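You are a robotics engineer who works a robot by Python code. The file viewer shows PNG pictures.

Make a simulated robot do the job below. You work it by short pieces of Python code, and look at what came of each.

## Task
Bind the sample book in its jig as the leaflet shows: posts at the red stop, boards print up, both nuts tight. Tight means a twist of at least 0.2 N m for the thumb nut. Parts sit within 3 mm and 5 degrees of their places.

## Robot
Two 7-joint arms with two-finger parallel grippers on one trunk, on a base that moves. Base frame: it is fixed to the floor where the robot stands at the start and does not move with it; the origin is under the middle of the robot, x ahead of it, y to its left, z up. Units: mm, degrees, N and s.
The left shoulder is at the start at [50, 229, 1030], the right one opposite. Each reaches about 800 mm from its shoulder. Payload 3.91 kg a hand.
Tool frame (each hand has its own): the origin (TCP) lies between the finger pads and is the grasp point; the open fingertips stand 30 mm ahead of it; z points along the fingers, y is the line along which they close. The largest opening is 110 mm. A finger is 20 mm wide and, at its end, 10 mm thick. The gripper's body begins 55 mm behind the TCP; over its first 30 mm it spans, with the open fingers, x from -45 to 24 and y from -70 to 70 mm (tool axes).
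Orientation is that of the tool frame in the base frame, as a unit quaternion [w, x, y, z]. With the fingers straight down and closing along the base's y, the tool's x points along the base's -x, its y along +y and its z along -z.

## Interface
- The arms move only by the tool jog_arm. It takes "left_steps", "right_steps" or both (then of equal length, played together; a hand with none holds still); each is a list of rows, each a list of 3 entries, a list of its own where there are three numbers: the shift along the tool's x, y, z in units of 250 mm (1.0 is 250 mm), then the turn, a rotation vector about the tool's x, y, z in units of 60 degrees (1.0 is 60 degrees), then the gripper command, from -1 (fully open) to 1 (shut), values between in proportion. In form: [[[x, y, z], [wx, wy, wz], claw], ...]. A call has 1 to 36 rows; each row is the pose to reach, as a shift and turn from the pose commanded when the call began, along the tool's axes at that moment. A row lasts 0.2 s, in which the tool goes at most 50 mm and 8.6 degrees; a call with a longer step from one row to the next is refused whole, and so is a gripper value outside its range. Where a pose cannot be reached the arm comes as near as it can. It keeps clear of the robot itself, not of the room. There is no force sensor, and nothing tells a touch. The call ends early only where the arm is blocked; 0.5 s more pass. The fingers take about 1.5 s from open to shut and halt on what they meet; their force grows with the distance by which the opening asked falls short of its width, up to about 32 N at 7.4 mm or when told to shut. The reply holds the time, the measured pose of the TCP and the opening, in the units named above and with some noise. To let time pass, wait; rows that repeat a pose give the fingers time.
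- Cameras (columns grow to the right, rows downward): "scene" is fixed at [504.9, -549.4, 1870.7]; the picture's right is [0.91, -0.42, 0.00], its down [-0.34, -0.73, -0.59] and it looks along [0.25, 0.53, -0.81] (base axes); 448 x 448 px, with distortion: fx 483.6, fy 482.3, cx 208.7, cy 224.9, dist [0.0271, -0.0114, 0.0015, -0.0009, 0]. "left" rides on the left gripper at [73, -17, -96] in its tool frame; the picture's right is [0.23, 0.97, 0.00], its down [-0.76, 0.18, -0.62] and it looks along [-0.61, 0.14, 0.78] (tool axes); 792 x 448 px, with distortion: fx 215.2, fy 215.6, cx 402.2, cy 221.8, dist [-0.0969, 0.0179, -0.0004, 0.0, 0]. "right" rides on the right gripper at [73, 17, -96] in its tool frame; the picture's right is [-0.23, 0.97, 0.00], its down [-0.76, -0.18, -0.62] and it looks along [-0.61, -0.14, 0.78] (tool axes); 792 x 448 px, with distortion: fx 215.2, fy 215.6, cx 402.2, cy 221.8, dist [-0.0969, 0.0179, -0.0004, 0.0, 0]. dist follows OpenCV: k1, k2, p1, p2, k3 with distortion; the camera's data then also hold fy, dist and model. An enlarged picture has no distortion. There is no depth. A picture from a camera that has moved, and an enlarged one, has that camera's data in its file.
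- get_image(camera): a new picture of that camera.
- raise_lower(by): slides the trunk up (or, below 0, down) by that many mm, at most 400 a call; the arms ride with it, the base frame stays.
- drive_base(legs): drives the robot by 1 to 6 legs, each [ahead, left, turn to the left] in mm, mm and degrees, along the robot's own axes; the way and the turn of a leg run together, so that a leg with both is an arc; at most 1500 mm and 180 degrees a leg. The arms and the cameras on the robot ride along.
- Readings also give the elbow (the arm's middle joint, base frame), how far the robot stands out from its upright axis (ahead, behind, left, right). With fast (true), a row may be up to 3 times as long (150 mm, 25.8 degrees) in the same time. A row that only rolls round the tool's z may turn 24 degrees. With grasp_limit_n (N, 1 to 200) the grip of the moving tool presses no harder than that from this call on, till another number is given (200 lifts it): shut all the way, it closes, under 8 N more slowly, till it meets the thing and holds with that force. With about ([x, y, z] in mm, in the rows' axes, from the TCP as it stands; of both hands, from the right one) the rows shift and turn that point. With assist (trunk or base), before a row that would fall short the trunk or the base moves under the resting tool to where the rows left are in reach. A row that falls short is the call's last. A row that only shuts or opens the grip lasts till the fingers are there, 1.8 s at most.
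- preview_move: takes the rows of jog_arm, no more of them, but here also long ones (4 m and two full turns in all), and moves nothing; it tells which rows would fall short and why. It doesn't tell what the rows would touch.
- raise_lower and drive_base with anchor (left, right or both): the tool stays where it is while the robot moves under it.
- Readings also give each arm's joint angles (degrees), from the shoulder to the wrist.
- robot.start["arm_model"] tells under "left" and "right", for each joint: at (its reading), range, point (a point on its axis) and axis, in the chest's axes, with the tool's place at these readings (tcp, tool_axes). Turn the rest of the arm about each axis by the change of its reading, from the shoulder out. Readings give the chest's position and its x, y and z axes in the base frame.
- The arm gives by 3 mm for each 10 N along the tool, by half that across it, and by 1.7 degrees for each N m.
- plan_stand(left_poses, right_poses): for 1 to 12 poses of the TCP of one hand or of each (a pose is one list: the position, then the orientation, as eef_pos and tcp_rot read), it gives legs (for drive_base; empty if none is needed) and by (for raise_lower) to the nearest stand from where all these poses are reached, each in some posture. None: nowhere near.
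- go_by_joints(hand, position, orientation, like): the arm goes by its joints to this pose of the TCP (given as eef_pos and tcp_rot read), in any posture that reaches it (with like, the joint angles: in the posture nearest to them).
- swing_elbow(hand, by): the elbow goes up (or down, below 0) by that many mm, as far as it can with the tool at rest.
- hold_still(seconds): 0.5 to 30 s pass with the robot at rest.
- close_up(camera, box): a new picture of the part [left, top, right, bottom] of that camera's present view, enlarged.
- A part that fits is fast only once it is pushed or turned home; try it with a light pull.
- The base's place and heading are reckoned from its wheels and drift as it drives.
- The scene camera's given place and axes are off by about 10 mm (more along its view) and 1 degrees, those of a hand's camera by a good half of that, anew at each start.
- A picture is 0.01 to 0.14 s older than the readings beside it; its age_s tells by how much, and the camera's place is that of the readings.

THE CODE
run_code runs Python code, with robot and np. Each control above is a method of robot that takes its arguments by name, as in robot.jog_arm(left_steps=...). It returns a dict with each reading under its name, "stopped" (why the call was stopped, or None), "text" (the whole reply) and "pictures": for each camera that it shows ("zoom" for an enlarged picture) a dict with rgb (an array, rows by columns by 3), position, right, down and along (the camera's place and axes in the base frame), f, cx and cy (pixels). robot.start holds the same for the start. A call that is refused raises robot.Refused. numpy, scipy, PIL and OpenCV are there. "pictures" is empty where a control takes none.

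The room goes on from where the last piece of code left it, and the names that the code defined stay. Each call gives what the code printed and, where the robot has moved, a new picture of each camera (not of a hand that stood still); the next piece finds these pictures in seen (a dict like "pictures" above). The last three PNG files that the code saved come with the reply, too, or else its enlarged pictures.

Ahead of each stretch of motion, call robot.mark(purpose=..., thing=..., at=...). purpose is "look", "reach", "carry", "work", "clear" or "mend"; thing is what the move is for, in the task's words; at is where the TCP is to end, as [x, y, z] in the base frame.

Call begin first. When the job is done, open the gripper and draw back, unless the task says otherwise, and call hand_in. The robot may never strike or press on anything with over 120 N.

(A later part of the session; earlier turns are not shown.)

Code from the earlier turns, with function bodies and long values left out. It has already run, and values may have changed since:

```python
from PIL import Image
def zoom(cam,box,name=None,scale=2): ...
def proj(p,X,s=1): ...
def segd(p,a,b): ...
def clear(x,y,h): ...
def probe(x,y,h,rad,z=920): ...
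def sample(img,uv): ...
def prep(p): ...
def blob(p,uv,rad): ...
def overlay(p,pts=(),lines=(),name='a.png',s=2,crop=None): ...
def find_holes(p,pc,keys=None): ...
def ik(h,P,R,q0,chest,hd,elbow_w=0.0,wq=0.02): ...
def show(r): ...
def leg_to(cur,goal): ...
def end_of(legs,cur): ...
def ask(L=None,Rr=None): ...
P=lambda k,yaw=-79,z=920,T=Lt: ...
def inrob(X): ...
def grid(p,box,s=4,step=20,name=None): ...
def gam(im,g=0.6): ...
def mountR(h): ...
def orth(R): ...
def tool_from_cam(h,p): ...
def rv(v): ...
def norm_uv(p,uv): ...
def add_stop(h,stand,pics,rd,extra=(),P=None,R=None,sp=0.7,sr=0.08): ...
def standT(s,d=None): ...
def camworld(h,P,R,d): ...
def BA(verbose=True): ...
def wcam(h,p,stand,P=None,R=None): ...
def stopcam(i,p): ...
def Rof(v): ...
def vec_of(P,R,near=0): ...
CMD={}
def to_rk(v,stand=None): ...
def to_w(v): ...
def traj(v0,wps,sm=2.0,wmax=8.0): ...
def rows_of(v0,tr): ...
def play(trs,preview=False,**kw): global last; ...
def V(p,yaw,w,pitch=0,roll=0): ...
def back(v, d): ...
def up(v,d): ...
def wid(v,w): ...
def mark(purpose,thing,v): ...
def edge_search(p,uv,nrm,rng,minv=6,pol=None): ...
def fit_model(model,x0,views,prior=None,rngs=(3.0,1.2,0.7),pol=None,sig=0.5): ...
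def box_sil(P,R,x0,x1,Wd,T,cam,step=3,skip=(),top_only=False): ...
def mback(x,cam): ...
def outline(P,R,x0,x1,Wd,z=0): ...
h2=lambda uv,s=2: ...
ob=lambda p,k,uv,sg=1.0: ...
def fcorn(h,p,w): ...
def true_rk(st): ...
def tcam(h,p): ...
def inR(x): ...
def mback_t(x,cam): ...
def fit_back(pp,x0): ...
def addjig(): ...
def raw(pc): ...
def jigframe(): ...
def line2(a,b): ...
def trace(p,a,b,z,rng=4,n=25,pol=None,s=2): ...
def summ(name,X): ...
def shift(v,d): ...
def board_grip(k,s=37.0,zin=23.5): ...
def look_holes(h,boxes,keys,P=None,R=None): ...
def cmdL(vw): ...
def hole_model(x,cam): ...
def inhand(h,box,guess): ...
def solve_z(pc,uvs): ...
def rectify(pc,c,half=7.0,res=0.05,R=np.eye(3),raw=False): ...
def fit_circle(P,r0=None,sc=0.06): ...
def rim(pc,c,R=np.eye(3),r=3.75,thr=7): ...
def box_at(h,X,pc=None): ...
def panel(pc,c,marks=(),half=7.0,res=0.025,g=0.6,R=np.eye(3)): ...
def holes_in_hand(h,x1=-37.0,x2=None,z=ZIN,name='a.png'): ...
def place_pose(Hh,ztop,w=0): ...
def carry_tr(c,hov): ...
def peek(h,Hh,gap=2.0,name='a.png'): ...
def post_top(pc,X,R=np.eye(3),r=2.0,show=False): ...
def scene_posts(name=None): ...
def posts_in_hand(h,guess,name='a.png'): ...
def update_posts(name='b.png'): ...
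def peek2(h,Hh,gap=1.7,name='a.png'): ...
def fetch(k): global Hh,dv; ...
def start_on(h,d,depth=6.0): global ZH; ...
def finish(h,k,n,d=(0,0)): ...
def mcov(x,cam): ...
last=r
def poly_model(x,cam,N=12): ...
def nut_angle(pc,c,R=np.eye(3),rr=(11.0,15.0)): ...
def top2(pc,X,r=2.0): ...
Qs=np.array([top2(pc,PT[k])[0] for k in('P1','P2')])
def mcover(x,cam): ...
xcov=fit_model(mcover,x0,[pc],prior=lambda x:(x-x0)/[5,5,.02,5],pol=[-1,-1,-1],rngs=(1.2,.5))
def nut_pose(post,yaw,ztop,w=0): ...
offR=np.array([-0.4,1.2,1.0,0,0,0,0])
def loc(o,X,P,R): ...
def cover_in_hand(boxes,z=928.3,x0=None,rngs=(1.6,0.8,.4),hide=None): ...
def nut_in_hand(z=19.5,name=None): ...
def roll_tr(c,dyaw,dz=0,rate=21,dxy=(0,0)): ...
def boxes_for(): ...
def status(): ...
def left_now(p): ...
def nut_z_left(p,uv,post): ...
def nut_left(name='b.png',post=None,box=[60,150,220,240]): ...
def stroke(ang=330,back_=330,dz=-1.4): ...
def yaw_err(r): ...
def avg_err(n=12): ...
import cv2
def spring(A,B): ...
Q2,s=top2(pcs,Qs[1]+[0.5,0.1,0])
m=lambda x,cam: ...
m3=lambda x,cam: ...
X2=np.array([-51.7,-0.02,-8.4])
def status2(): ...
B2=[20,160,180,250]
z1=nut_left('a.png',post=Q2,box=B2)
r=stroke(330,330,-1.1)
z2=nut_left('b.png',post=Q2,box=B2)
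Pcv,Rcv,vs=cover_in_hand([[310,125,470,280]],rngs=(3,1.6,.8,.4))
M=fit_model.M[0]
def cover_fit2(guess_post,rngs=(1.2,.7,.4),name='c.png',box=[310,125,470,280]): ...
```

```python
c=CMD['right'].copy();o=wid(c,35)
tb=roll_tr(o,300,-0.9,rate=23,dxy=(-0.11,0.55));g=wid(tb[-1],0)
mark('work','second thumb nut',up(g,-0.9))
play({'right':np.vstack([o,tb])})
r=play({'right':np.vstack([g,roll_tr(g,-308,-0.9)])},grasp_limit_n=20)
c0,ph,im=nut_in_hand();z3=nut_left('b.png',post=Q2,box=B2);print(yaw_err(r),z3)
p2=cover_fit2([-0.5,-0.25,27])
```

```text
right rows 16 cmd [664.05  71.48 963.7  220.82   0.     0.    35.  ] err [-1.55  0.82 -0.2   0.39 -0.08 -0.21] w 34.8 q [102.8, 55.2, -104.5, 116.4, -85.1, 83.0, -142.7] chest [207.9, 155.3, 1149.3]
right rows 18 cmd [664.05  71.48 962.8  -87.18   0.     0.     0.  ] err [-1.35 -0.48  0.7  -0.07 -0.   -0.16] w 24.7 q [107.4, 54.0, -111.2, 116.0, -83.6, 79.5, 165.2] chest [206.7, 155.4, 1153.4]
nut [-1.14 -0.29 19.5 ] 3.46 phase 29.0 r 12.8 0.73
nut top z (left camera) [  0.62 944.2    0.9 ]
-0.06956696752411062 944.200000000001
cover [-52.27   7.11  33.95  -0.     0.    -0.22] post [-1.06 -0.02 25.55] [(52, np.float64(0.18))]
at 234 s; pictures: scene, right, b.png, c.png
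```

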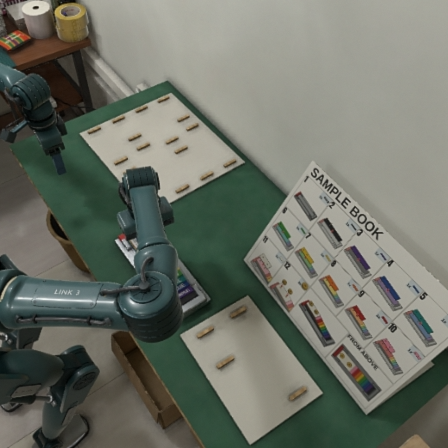

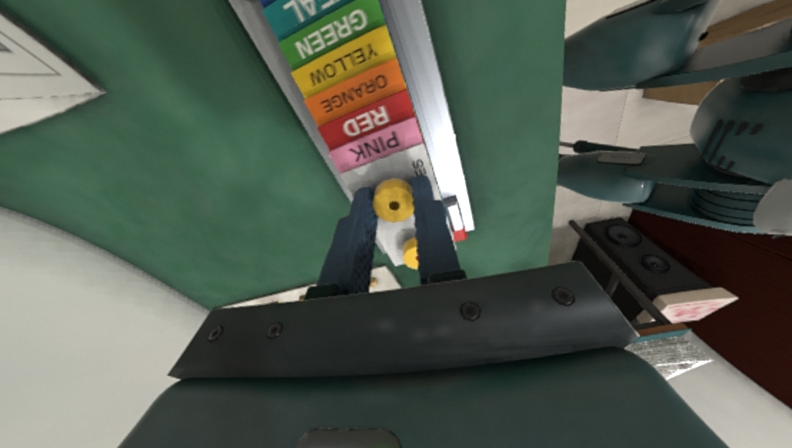

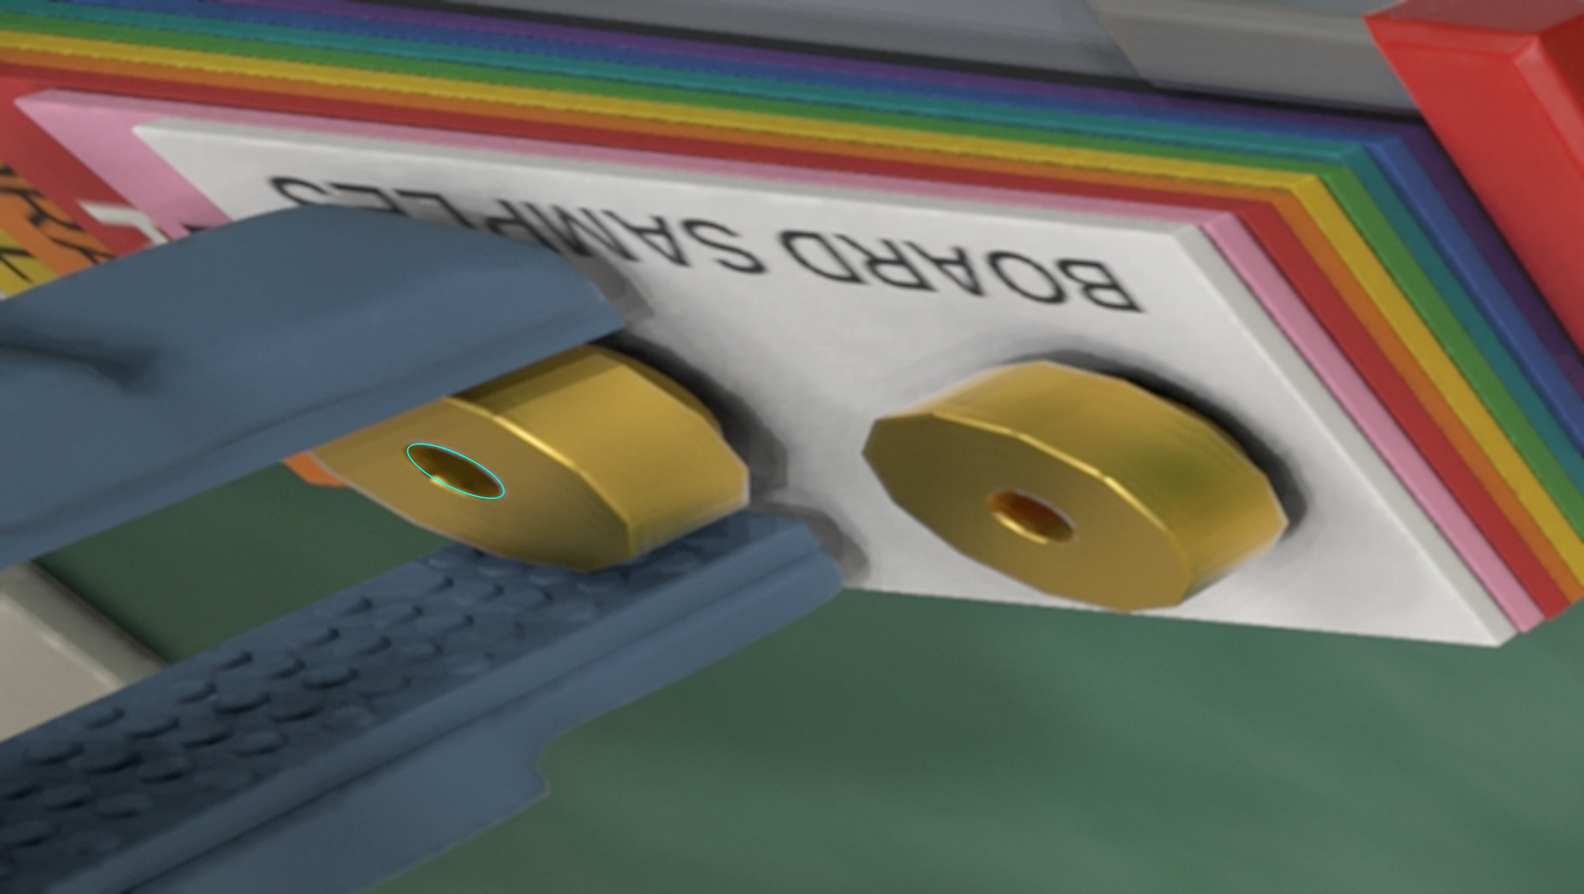

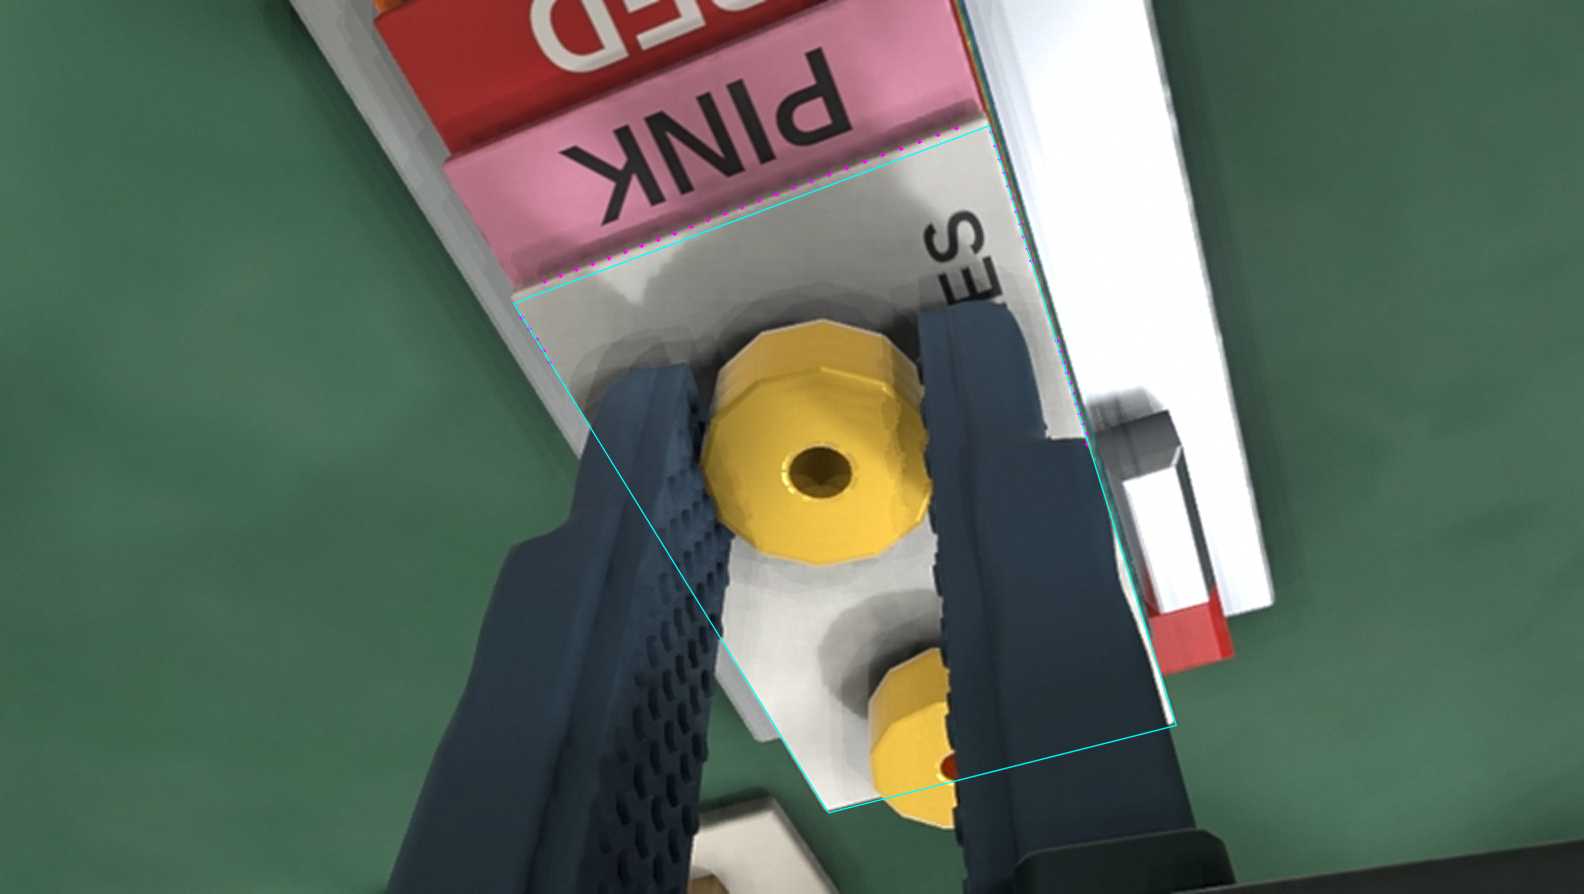

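```python
c=CMD['right'].copy();o=wid(c,35)
tb=roll_tr(o,330,0,rate=23,dxy=(0,0.3));g=wid(tb[-1],0)
mark('work','second thumb nut',up(g,-0.7))
play({'right':np.vstack([o,tb])})
r=play({'right':np.vstack([g,roll_tr(g,-330,-0.7)])},grasp_limit_n=20)
c0,ph,im=nut_in_hand(name='a.png');z4=nut_left('b.png',post=Q2,box=B2);print(yaw_err(r),z4)
p2=cover_fit2([-0.7,-0.2,25.3])
```

```text
right rows 17 cmd [664.05  71.78 962.8  242.82   0.     0.    35.  ] err [-1.35  1.92  0.    0.36  0.12  0.2 ] w 34.6 q [101.6, 54.9, -104.3, 116.1, -86.1, 82.9, -164.5] chest [206.9, 155.7, 1153.6]
right rows 19 cmd [664.05  71.78 962.1  -87.18   0.     0.     0.  ] err [-0.15  1.22 -1.1   0.25  0.08 -0.08] w 24.8 q [108.9, 53.6, -112.8, 116.1, -83.0, 78.7, 164.9] chest [207.1, 155.8, 1150.9]
nut [-0.11 -0.43 19.5 ] 3.48 phase 29.5 r 12.8 0.8
nut top z (left camera) [  0.62 943.7    0.45]
0.2544483534943254 943.7000000000008
cover [-51.08   6.68  32.6   -0.     0.     0.26] post [ 0.18 -0.02 24.2 ] [(55, np.float64(0.15))]
at 243 s; pictures: scene, a.png, b.png, c.png
```

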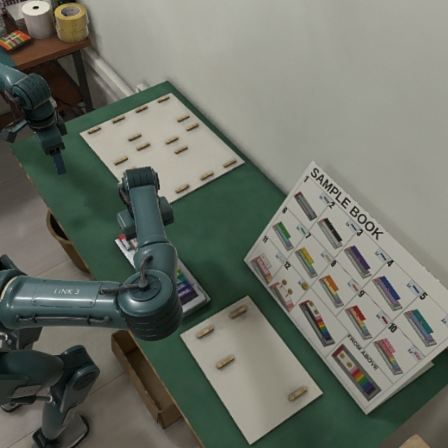

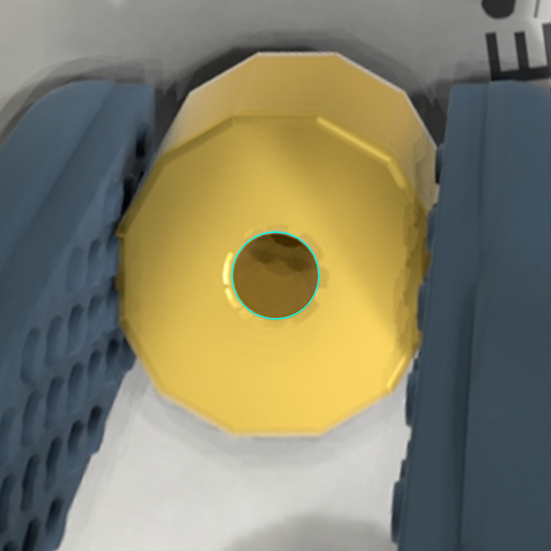

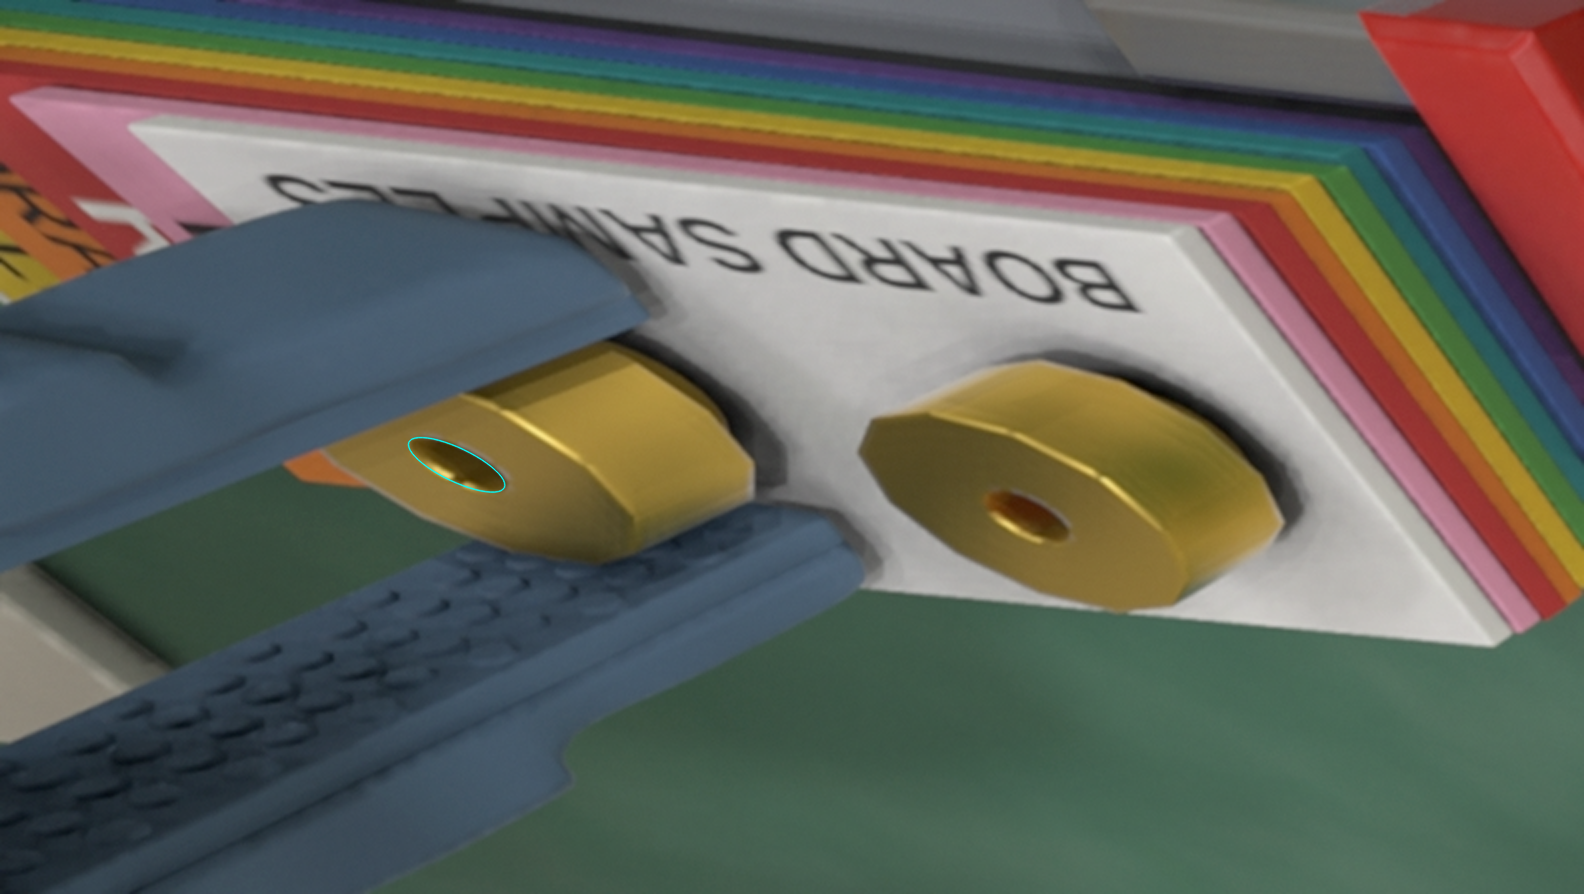

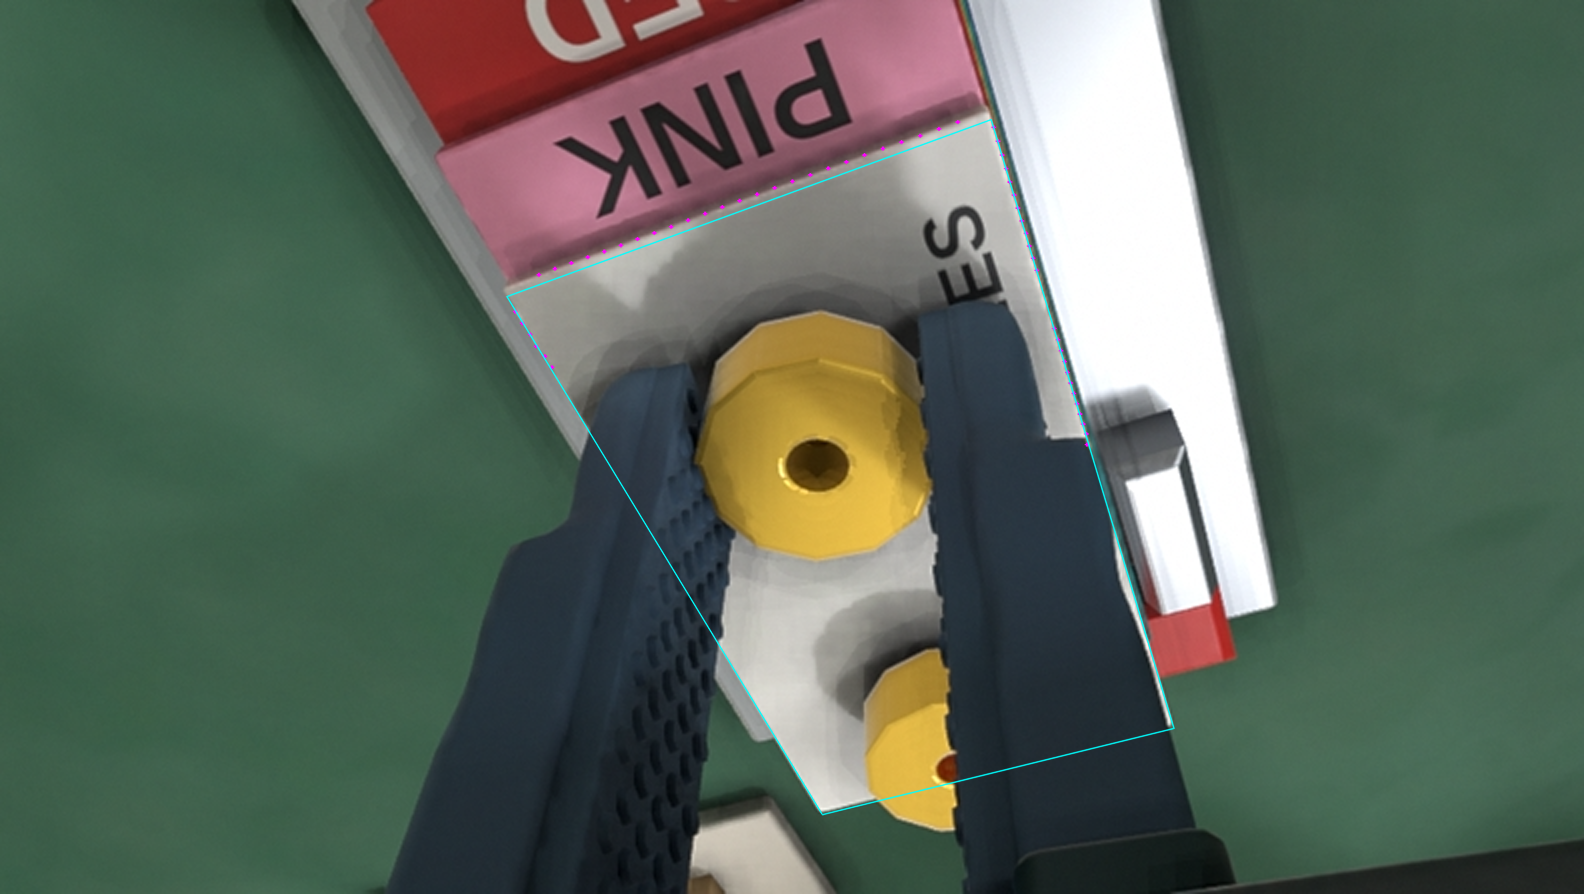

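```python
c=CMD['right'].copy();o=wid(c,35)
tb=roll_tr(o,330,0.4,rate=23);g=wid(tb[-1],0)
mark('work','second thumb nut',g)
play({'right':np.vstack([o,tb])})
r=play({'right':np.vstack([g,roll_tr(g,-130,-0.2)])},grasp_limit_n=20);tot=130
c0,ph,im=nut_in_hand(name='a.png');print('yaw err',yaw_err(r))
while abs((ph+15.5)%30-15)<2.5 and tot<290:
    r=play({'right':roll_tr(CMD['right'],-40,0)});tot+=40
    c0,ph,im=nut_in_hand(name='a.png');print(tot,'yaw err',yaw_err(r))
La=zoom('left',B2);overlay(dict(La,rgb=gam(La['rgb'],.8)),name='b.png')
```

```text
right rows 17 cmd [664.05  71.78 962.5  242.82   0.     0.    35.  ] err [-0.05  1.22  0.1   0.11 -0.16 -0.04] w 34.3 q [101.3, 55.2, -104.0, 116.3, -86.3, 82.8, -164.5] chest [207.3, 156.2, 1154.0]
right rows 9 cmd [664.05  71.78 962.3  112.82   0.     0.     0.  ] err [-0.95  0.62  0.1  -0.24 -0.13  0.19] w 24.3 q [103.2, 54.8, -105.8, 116.1, -85.2, 82.5, -34.2] chest [208.0, 154.6, 1151.3]
nut [ 0.   -0.28 19.5 ] 3.45 phase 29.0 r 12.7 0.76
yaw err -0.23611616331612595
right rows 4 cmd [664.05  71.78 962.3   72.82   0.     0.     0.  ] err [-1.45  0.42 -0.2  -0.07 -0.25  0.04] w 24.3 q [106.2, 54.4, -109.1, 116.2, -83.9, 81.1, 5.5] chest [206.7, 157.0, 1149.4]
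nut [ 0.01 -0.22 19.5 ] 3.46 phase 0.0 r 12.0 0.76
170 yaw err -0.07018333540639787
right rows 4 cmd [664.05  71.78 962.3   32.82   0.     0.     0.  ] err [-0.45 -0.58 -1.4   0.17 -0.07 -0.22] w 24.8 q [105.6, 54.5, -108.5, 116.3, -84.4, 81.2, 45.5] chest [206.6, 157.0, 1149.6]
nut [-0.1  -0.25 19.5 ] 3.46 phase 27.5 r 12.0 0.93
210 yaw err 0.16790905243819765
right rows 4 cmd [664.05  71.78 962.3   -7.18   0.     0.     0.  ] err [-0.25  0.02 -1.2   0.18  0.01 -0.11] w 24.9 q [105.7, 54.4, -109.1, 116.3, -84.6, 80.7, 85.5] chest [207.1, 156.0, 1152.4]
nut [-1.35 -0.21 19.5 ] 3.47 phase 9.5 r 12.7 0.76
250 yaw err 0.180201821444407
at 254 s; pictures: scene, right, a.png, b.png
```

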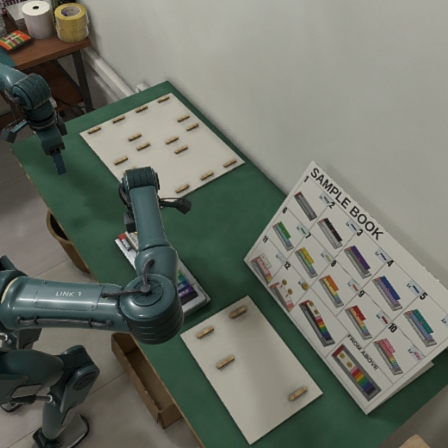

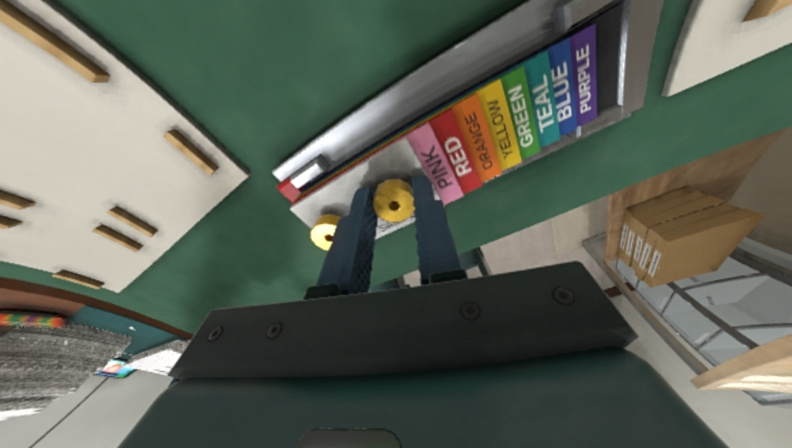

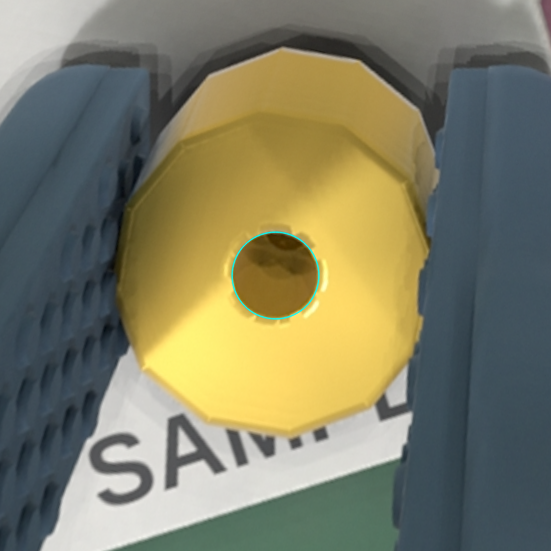

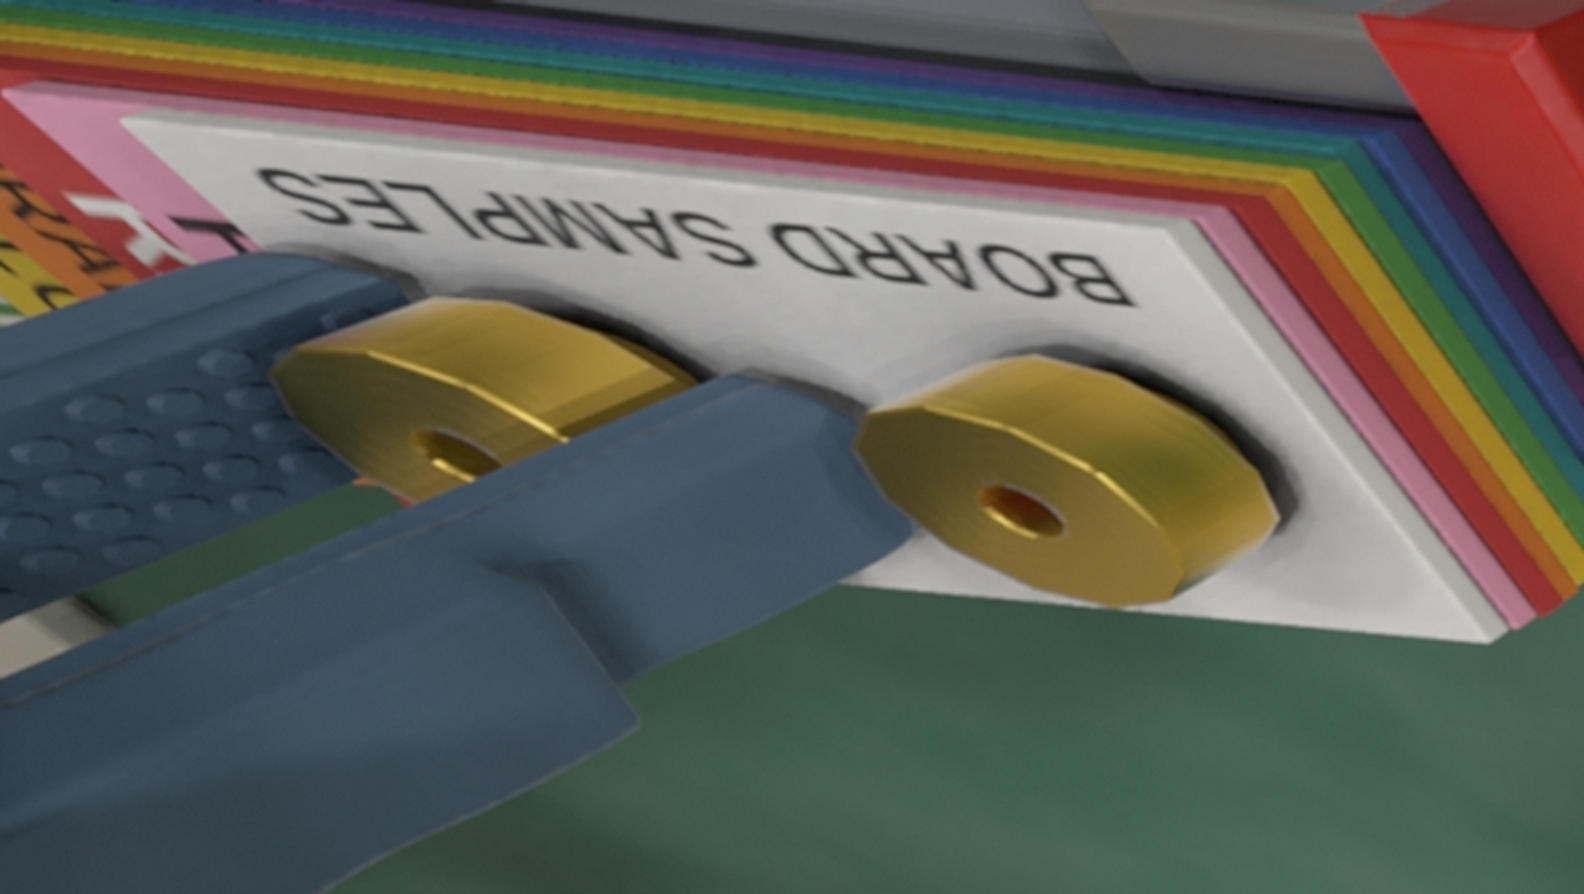

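```python
mark('work','second thumb nut',CMD['right'])
c=CMD['right'].copy()
r=play({'right':np.vstack([c,roll_tr(c,-15,0,rate=7)])},grasp_limit_n=200)
c0,ph,im=nut_in_hand(name='a.png');y1=yaw_err(r);print('yaw err',y1)
Rload=robot.get_image(camera='right')['pictures']['right'];Lb=zoom('left',B2)
if 1.5<(30-ph)%30<12:
    o=wid(CMD['right'],35);mark('clear','second thumb nut',o)
    r=play({'right':o[None]});Rfree=robot.get_image(camera='right')['pictures']['right']
    x=spring(Rload,Rfree);print('twist held at rest ~',abs(x[5])/1.7,(y1-yaw_err(r))/1.7)
Lc=zoom('left',B2)
Image.fromarray(np.vstack([gam(L['rgb'],.8) for L in (La,Lb,Lc)])).save('b.png')
```

```text
right rows 5 cmd [664.05  71.78 962.3  -22.18   0.     0.     0.  ] err [ 0.05  0.22 -0.9   0.75  0.04 -0.23] w 24.3 q [107.8, 53.9, -110.9, 116.1, -83.4, 80.1, 99.7] chest [207.1, 155.3, 1148.6]
nut [-0.82 -0.26 19.5 ] 3.45 phase 28.5 r 12.0 0.81
yaw err 0.746381233964442
at 256 s; pictures: scene, right, a.png, b.png
```

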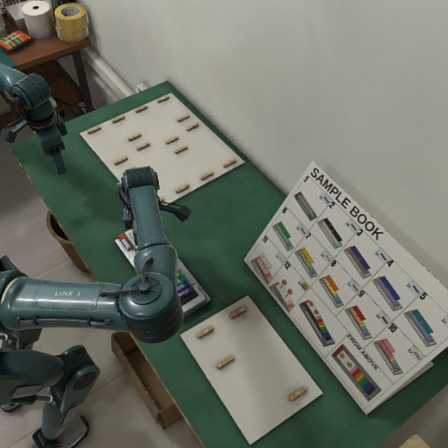

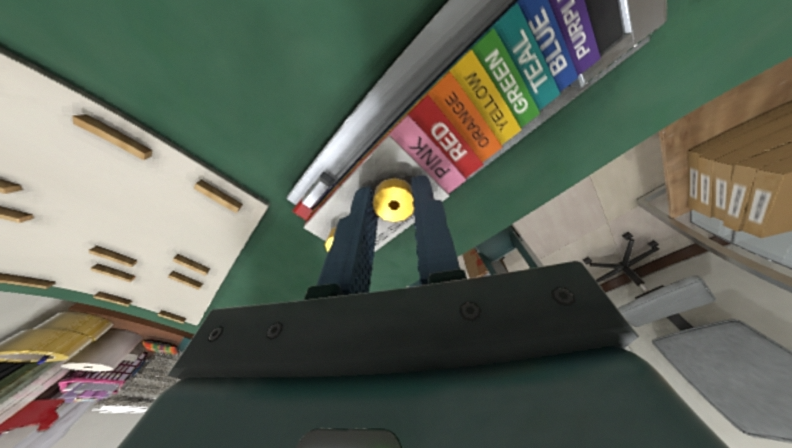

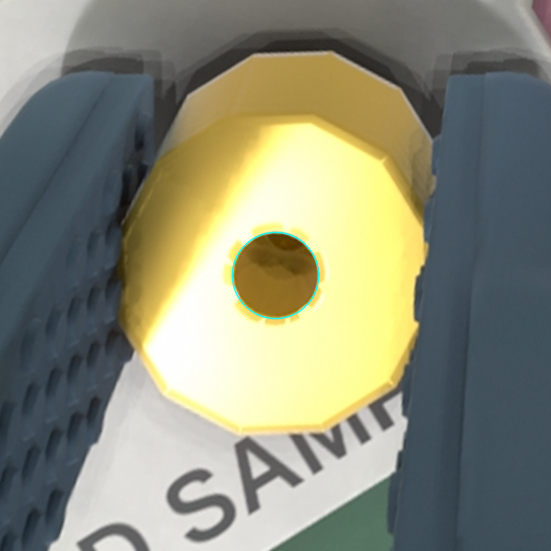

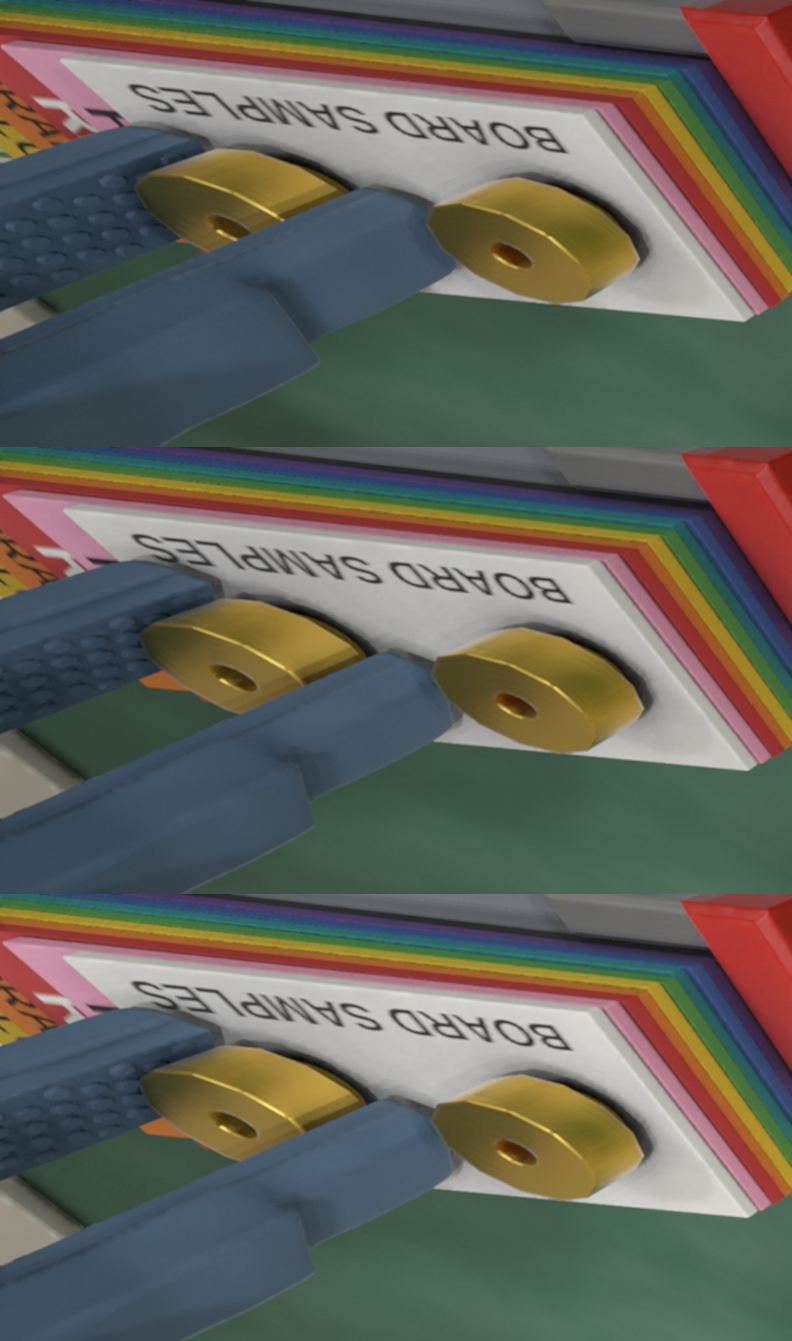

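```python
o=wid(CMD['right'],35);mark('clear','second thumb nut',o)
r=play({'right':o[None]});Rfree=robot.get_image(camera='right')['pictures']['right']
x=spring(Rload,Rfree);print('twist held at rest ~',abs(x[5])/1.7,(y1-yaw_err(r))/1.7)
c0,ph,im=nut_in_hand(name='a.png')
Lc=zoom('left',B2);overlay(dict(Lc,rgb=gam(Lc['rgb'],.8)),name='b.png')
```

```text
right rows 1 cmd [664.05  71.78 962.3  -22.18   0.     0.    35.  ] err [-1.05  1.52  1.    0.16  0.09  0.13] w 35.2 q [107.8, 54.1, -110.7, 116.4, -83.5, 79.8, 100.4] chest [206.8, 155.7, 1148.7]
226 camera moved [-1.34  0.68  2.15  0.39  0.02 -0.54] rms 2.566736789276247
twist held at rest ~ 0.3183980175811024 0.3436649233598743
nut [ 1.69  1.52 19.5 ] 3.44 phase 28.0 r 12.0 0.95
at 256 s; pictures: scene, right, a.png, b.png
```

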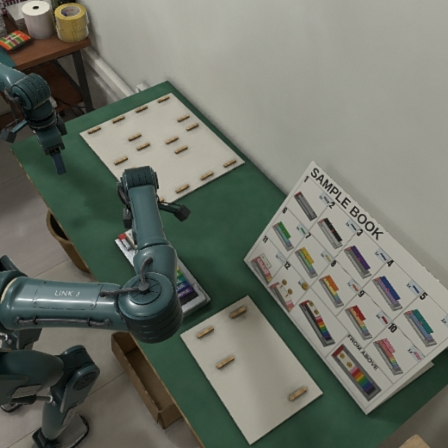

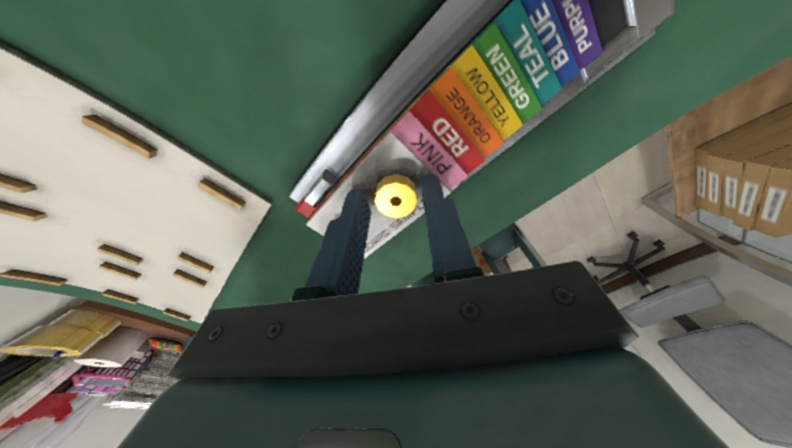

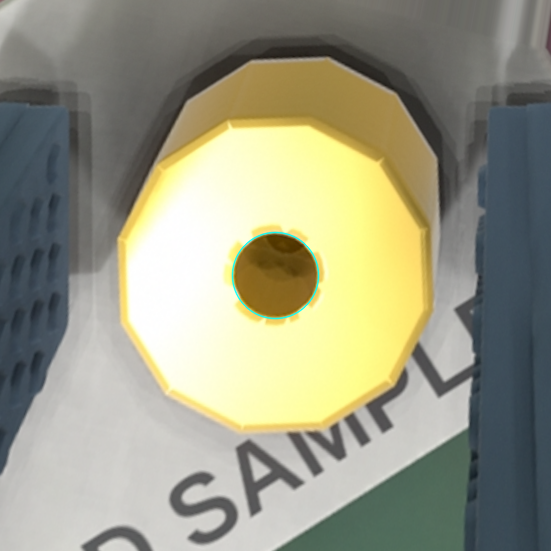

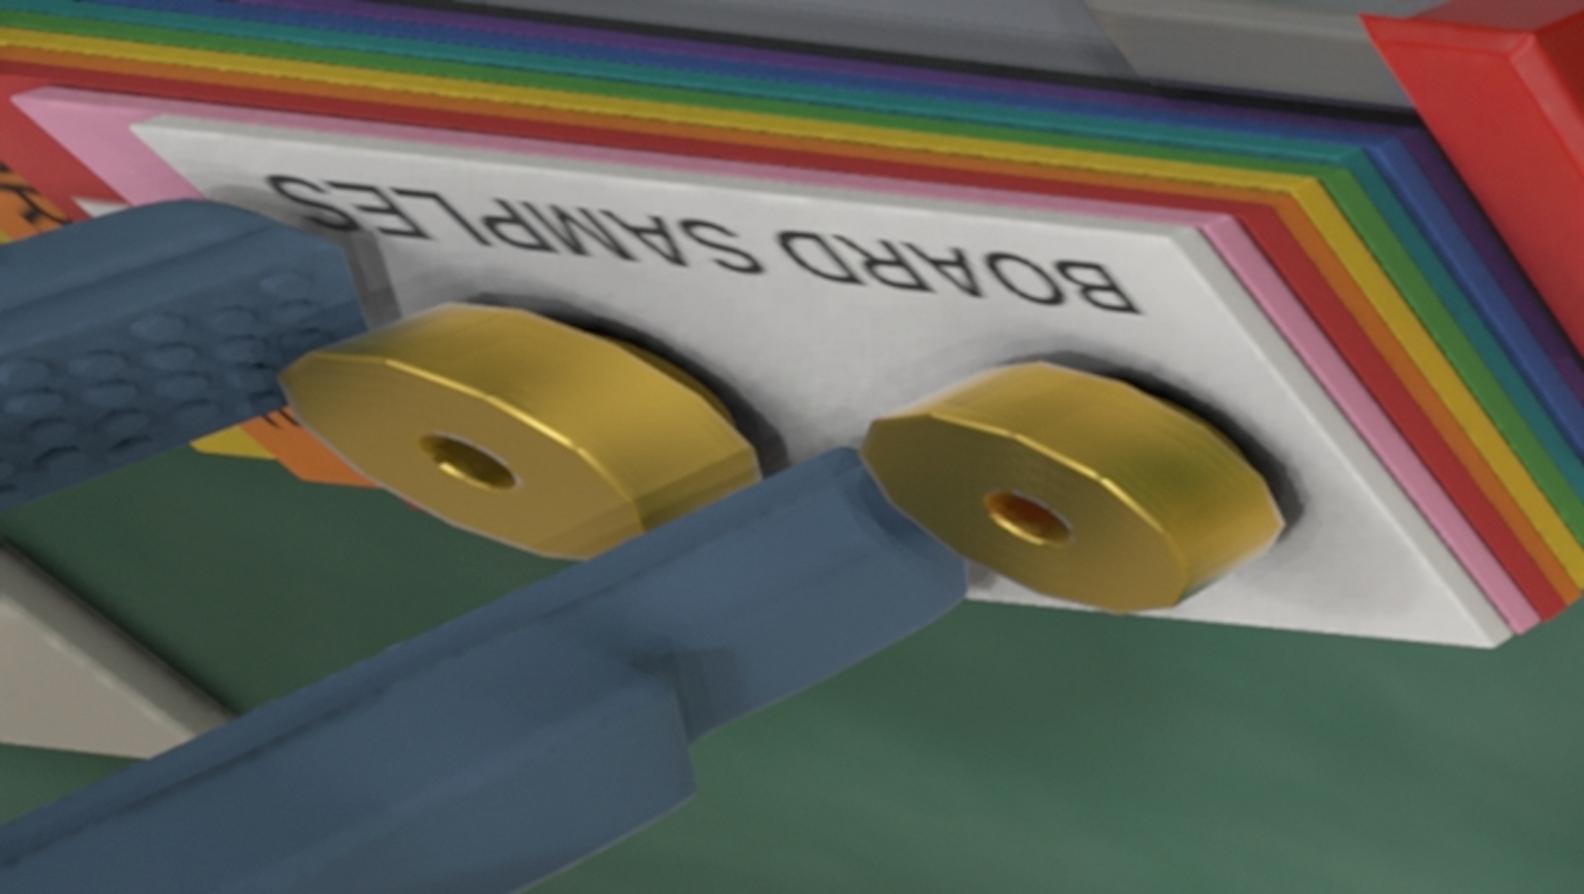

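```python
import glob,os
print(os.getcwd(),len(glob.glob('*')),sorted(glob.glob('*'),key=os.path.getmtime)[-30:])
def reg(A,B,box):
    x0,y0,x1,y1=box;a=cv2.cvtColor(A,cv2.COLOR_RGB2GRAY).astype(np.float32)[y0:y1,x0:x1];b=cv2.cvtColor(B,cv2.COLOR_RGB2GRAY).astype(np.float32)
    W=np.array([[1,0,x0],[0,1,y0]],np.float32);cc,W=cv2.findTransformECC(a,b,W,cv2.MOTION_TRANSLATION,(3,100,1e-6),None,3);return np.round([W[0,2]-x0,W[1,2]-y0,cc],2)
regs={'nut1':[485,190,645,305],'BOARD':[400,110,580,165],'SAMPLES':[200,85,380,140],'corner':[690,270,770,335],'edges':[590,50,700,125],'stop':[670,0,790,60]}
for k,b in regs.items(): print(k,reg(La['rgb'],Lc['rgb'],b),reg(Lb['rgb'],Lc['rgb'],b))
```

```text
/workdir/runs/start0 6 ['now.json', 'printed.txt', 'c.png', 'a.png', 'b.png', 'pics']
nut1 [2.69 2.91 0.96] [-1.27  0.51  0.97]
BOARD [3.24 3.73 1.  ] [-1.29  0.35  1.  ]
SAMPLES [3.97 3.43 0.98] [0.18 0.41 0.96]
corner [1.9  2.33 1.  ] [-1.3   0.29  1.  ]
edges [2.19 3.42 0.99] [-1.76  0.43  1.  ]
stop [0.24 0.68 0.99] [-1.24  0.66  0.99]
at 256 s; pictures: none, as the robot has not moved
```

```python
fs=sorted(glob.glob('pics/*zoom.png'),key=os.path.getmtime)[-60:]
for f in fs:
    A=np.array(Image.open(f).convert('RGB'))
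    if A.shape!=Lc['rgb'].shape: continue
    try:
        q=reg(A,Lc['rgb'],regs['edges'])
        if q[2]>0.97: print(os.path.basename(f),{k:tuple(reg(A,Lc['rgb'],b)[:2].tolist()) for k,b in regs.items() if k!='SAMPLES'})
    except Exception as e: pass
```

```text
463_zoom.png {'nut1': (0.43, 0.52), 'BOARD': (0.34, 0.41), 'corner': (0.04, 0.43), 'edges': (0.21, 0.46), 'stop': (-0.05, 0.55)}
at 256 s; pictures: none, as the robot has not moved
```

```python
fs=sorted(glob.glob('pics/*'),key=lambda f:os.path.getmtime(f));print(len(fs),[os.path.basename(f) for f in fs[-70:]])
for f in fs[-90:]:
    if not f.endswith('.png'): continue
    A=np.array(Image.open(f).convert('RGB'))
    if A.shape[:2]==(894,1584): A=cv2.resize(A,(792,447),interpolation=cv2.INTER_AREA)
    if A.shape!=Lc['rgb'].shape: continue
    try:
        q=reg(A,Lc['rgb'],regs['edges'])
        if q[2]>0.85: print(os.path.basename(f),q[2],{k:tuple(reg(A,Lc['rgb'],b)[:2].tolist()) for k,b in regs.items() if k!='SAMPLES'})
    except Exception as e: pass
```

```text
954 ['451_right.json', '267_zoom.png', '091_zoom.json', '191_left.json', '228_scene.png', '209_left.json', '034_zoom.png', '002_zoom.png', '419_right.json', '266_zoom.json', '151_left.png', '149_left.json', '251_scene.json', '327_zoom.json', '210_zoom.png', '324_zoom.png', '279_zoom.png', '228_scene.json', '198_zoom.png', '327_zoom.png', '454_zoom.png', '166_right.json', '319_zoom.json', '468_right.png', '162_scene.png', '461_scene.json', '298_zoom.png', '161_zoom.json', '202_zoom.png', '114_zoom.json', '019_zoom.png', '213_zoom.png', '144_zoom.png', '396_scene.png', '355_zoom.png', '387_zoom.png', '264_scene.png', '419_right.png', '157_left.png', '005_zoom.json', '166_right.png', '015_zoom.png', '473_zoom.png', '178_zoom.png', '485_zoom.json',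 '341_zoom.png', '320_zoom.json', '240_zoom.json', '476_left.png', '317_scene.png', '001_scene.json', '358_scene.json', '305_zoom.png', '394_zoom.png', '275_zoom.json', '025_right.png', '277_left.json', '404_zoom.json', '437_left.json', '377_zoom.json', '000_right.json', '203_left.png', '501_right.json', '482_right.png', '463_zoom.png', '045_right.png', '131_zoom.json', '331_zoom.png', '238_right.png', '123_zoom.png']
463_zoom.png 1.0 {'nut1': (0.43, 0.52), 'BOARD': (0.34, 0.41), 'corner': (0.04, 0.43), 'edges': (0.21, 0.46), 'stop': (-0.05, 0.55)}
at 256 s; pictures: none, as the robot has not moved
```

```python
for f in sorted(glob.glob('pics/*zoom.png'))[-70:]:
    A=np.array(Image.open(f).convert('RGB'))
    if A.shape!=Lc['rgb'].shape: continue
    try:
        q=reg(A,Lc['rgb'],regs['edges'])
        if q[2]>0.9:
            d={k:reg(A,Lc['rgb'],b)[:2] for k,b in regs.items() if k!='SAMPLES'};print(os.path.basename(f),'nut1',d['nut1'],'nut1-BOARD',d['nut1']-d['BOARD'],'nut1-corner',d['nut1']-d['corner'],'BOARD-edges',d['BOARD']-d['edges'],'stop',d['stop'])
    except Exception as e: pass
```

```text
450_zoom.png nut1 [0.68 0.32] nut1-BOARD [0.34 0.05] nut1-corner [0.49 0.19] BOARD-edges [0.21 0.02] stop [0.02 0.3 ]
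455_zoom.png nut1 [0.78 0.28] nut1-BOARD [ 0.28 -0.03] nut1-corner [0.46 0.21] BOARD-edges [0.25 0.07] stop [0.05 0.11]
460_zoom.png nut1 [0.42 0.52] nut1-BOARD [0.08 0.11] nut1-corner [0.38 0.09] BOARD-edges [ 0.14 -0.07] stop [-0.03  0.57]
462_zoom.png nut1 [0.42 0.52] nut1-BOARD [0.09 0.12] nut1-corner [0.39 0.11] BOARD-edges [ 0.13 -0.06] stop [-0.05  0.55]
463_zoom.png nut1 [0.43 0.52] nut1-BOARD [0.09 0.11] nut1-corner [0.39 0.09] BOARD-edges [ 0.13 -0.05] stop [-0.05  0.55]
467_zoom.png nut1 [-1.89  0.59] nut1-BOARD [-0.26  0.07] nut1-corner [0.34 0.02] BOARD-edges [ 0.03 -0.05] stop [-2.02 -0.79]
474_zoom.png nut1 [-1.47  0.57] nut1-BOARD [-0.67 -0.02] nut1-corner [ 0.49 -0.18] BOARD-edges [ 0.01 -0.24] stop [-1.78 -0.44]
480_zoom.png nut1 [0.41 0.71] nut1-BOARD [-0.25 -0.09] nut1-corner [0.42 0.08] BOARD-edges [ 0.12 -0.22] stop [0.21 1.14]
492_zoom.png nut1 [2.69 2.91] nut1-BOARD [-0.55 -0.82] nut1-corner [0.79 0.58] BOARD-edges [1.05 0.31] stop [0.24 0.68]
497_zoom.png nut1 [-1.27  0.51] nut1-BOARD [0.02 0.16] nut1-corner [0.03 0.22] BOARD-edges [ 0.47 -0.08] stop [-1.24  0.66]
498_zoom.png nut1 [-1.26  0.5 ] nut1-BOARD [0.02 0.14] nut1-corner [0.04 0.23] BOARD-edges [ 0.47 -0.06] stop [-1.23  0.66]
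503_zoom.png nut1 [-0.05 -0.01] nut1-BOARD [-0.06 -0.01] nut1-corner [-0.04 -0.01] BOARD-edges [-0.03 -0.01] stop [ 0.01 -0.01]
at 256 s; pictures: none, as the robot has not moved
```

```python
c=CMD['right'].copy();t=c.copy();t[:2]+=np.array([-9.4,51.15])+[0.3,-1.2];t[3]=-34.8
a=up(c,19);b=up(t,19)
tr=traj(c,[(a,13),(b,22),(t,10)],sm=1.3);print(np.round(tr,1))
mark('reach','first thumb nut',t)
r=play({'right':tr})
c0,ph,im=nut_in_hand(name='a.png')
Ld=zoom('left',B2);overlay(dict(Ld,rgb=gam(Ld['rgb'],.8)),name='b.png')
```

```text
[[664.   71.8 967.3 -22.2   0.    0.   35. ]
 [663.6  74.3 978.3 -22.8   0.    0.   35. ]
 [660.6  90.7 981.3 -27.    0.    0.   35. ]
 [656.8 111.8 981.1 -32.3   0.    0.   35. ]
 [655.  121.6 975.7 -34.8   0.    0.   35. ]
 [654.9 121.7 966.2 -34.8   0.    0.   35. ]
 [654.9 121.7 962.3 -34.8   0.    0.   35. ]]
right rows 7 cmd [654.95 121.73 962.3  -34.8    0.     0.    35.  ] err [-2.45  0.57 -1.3   0.36  0.21 -0.29] w 35.2 q [106.2, 44.6, -109.2, 113.5, -82.5, 78.9, 119.2] chest [206.9, 155.6, 1148.7]
nut [-0.58 -0.71 19.5 ] 3.46 phase 0.0 r 12.0 1.0
at 258 s; pictures: scene, right, a.png, b.png
```

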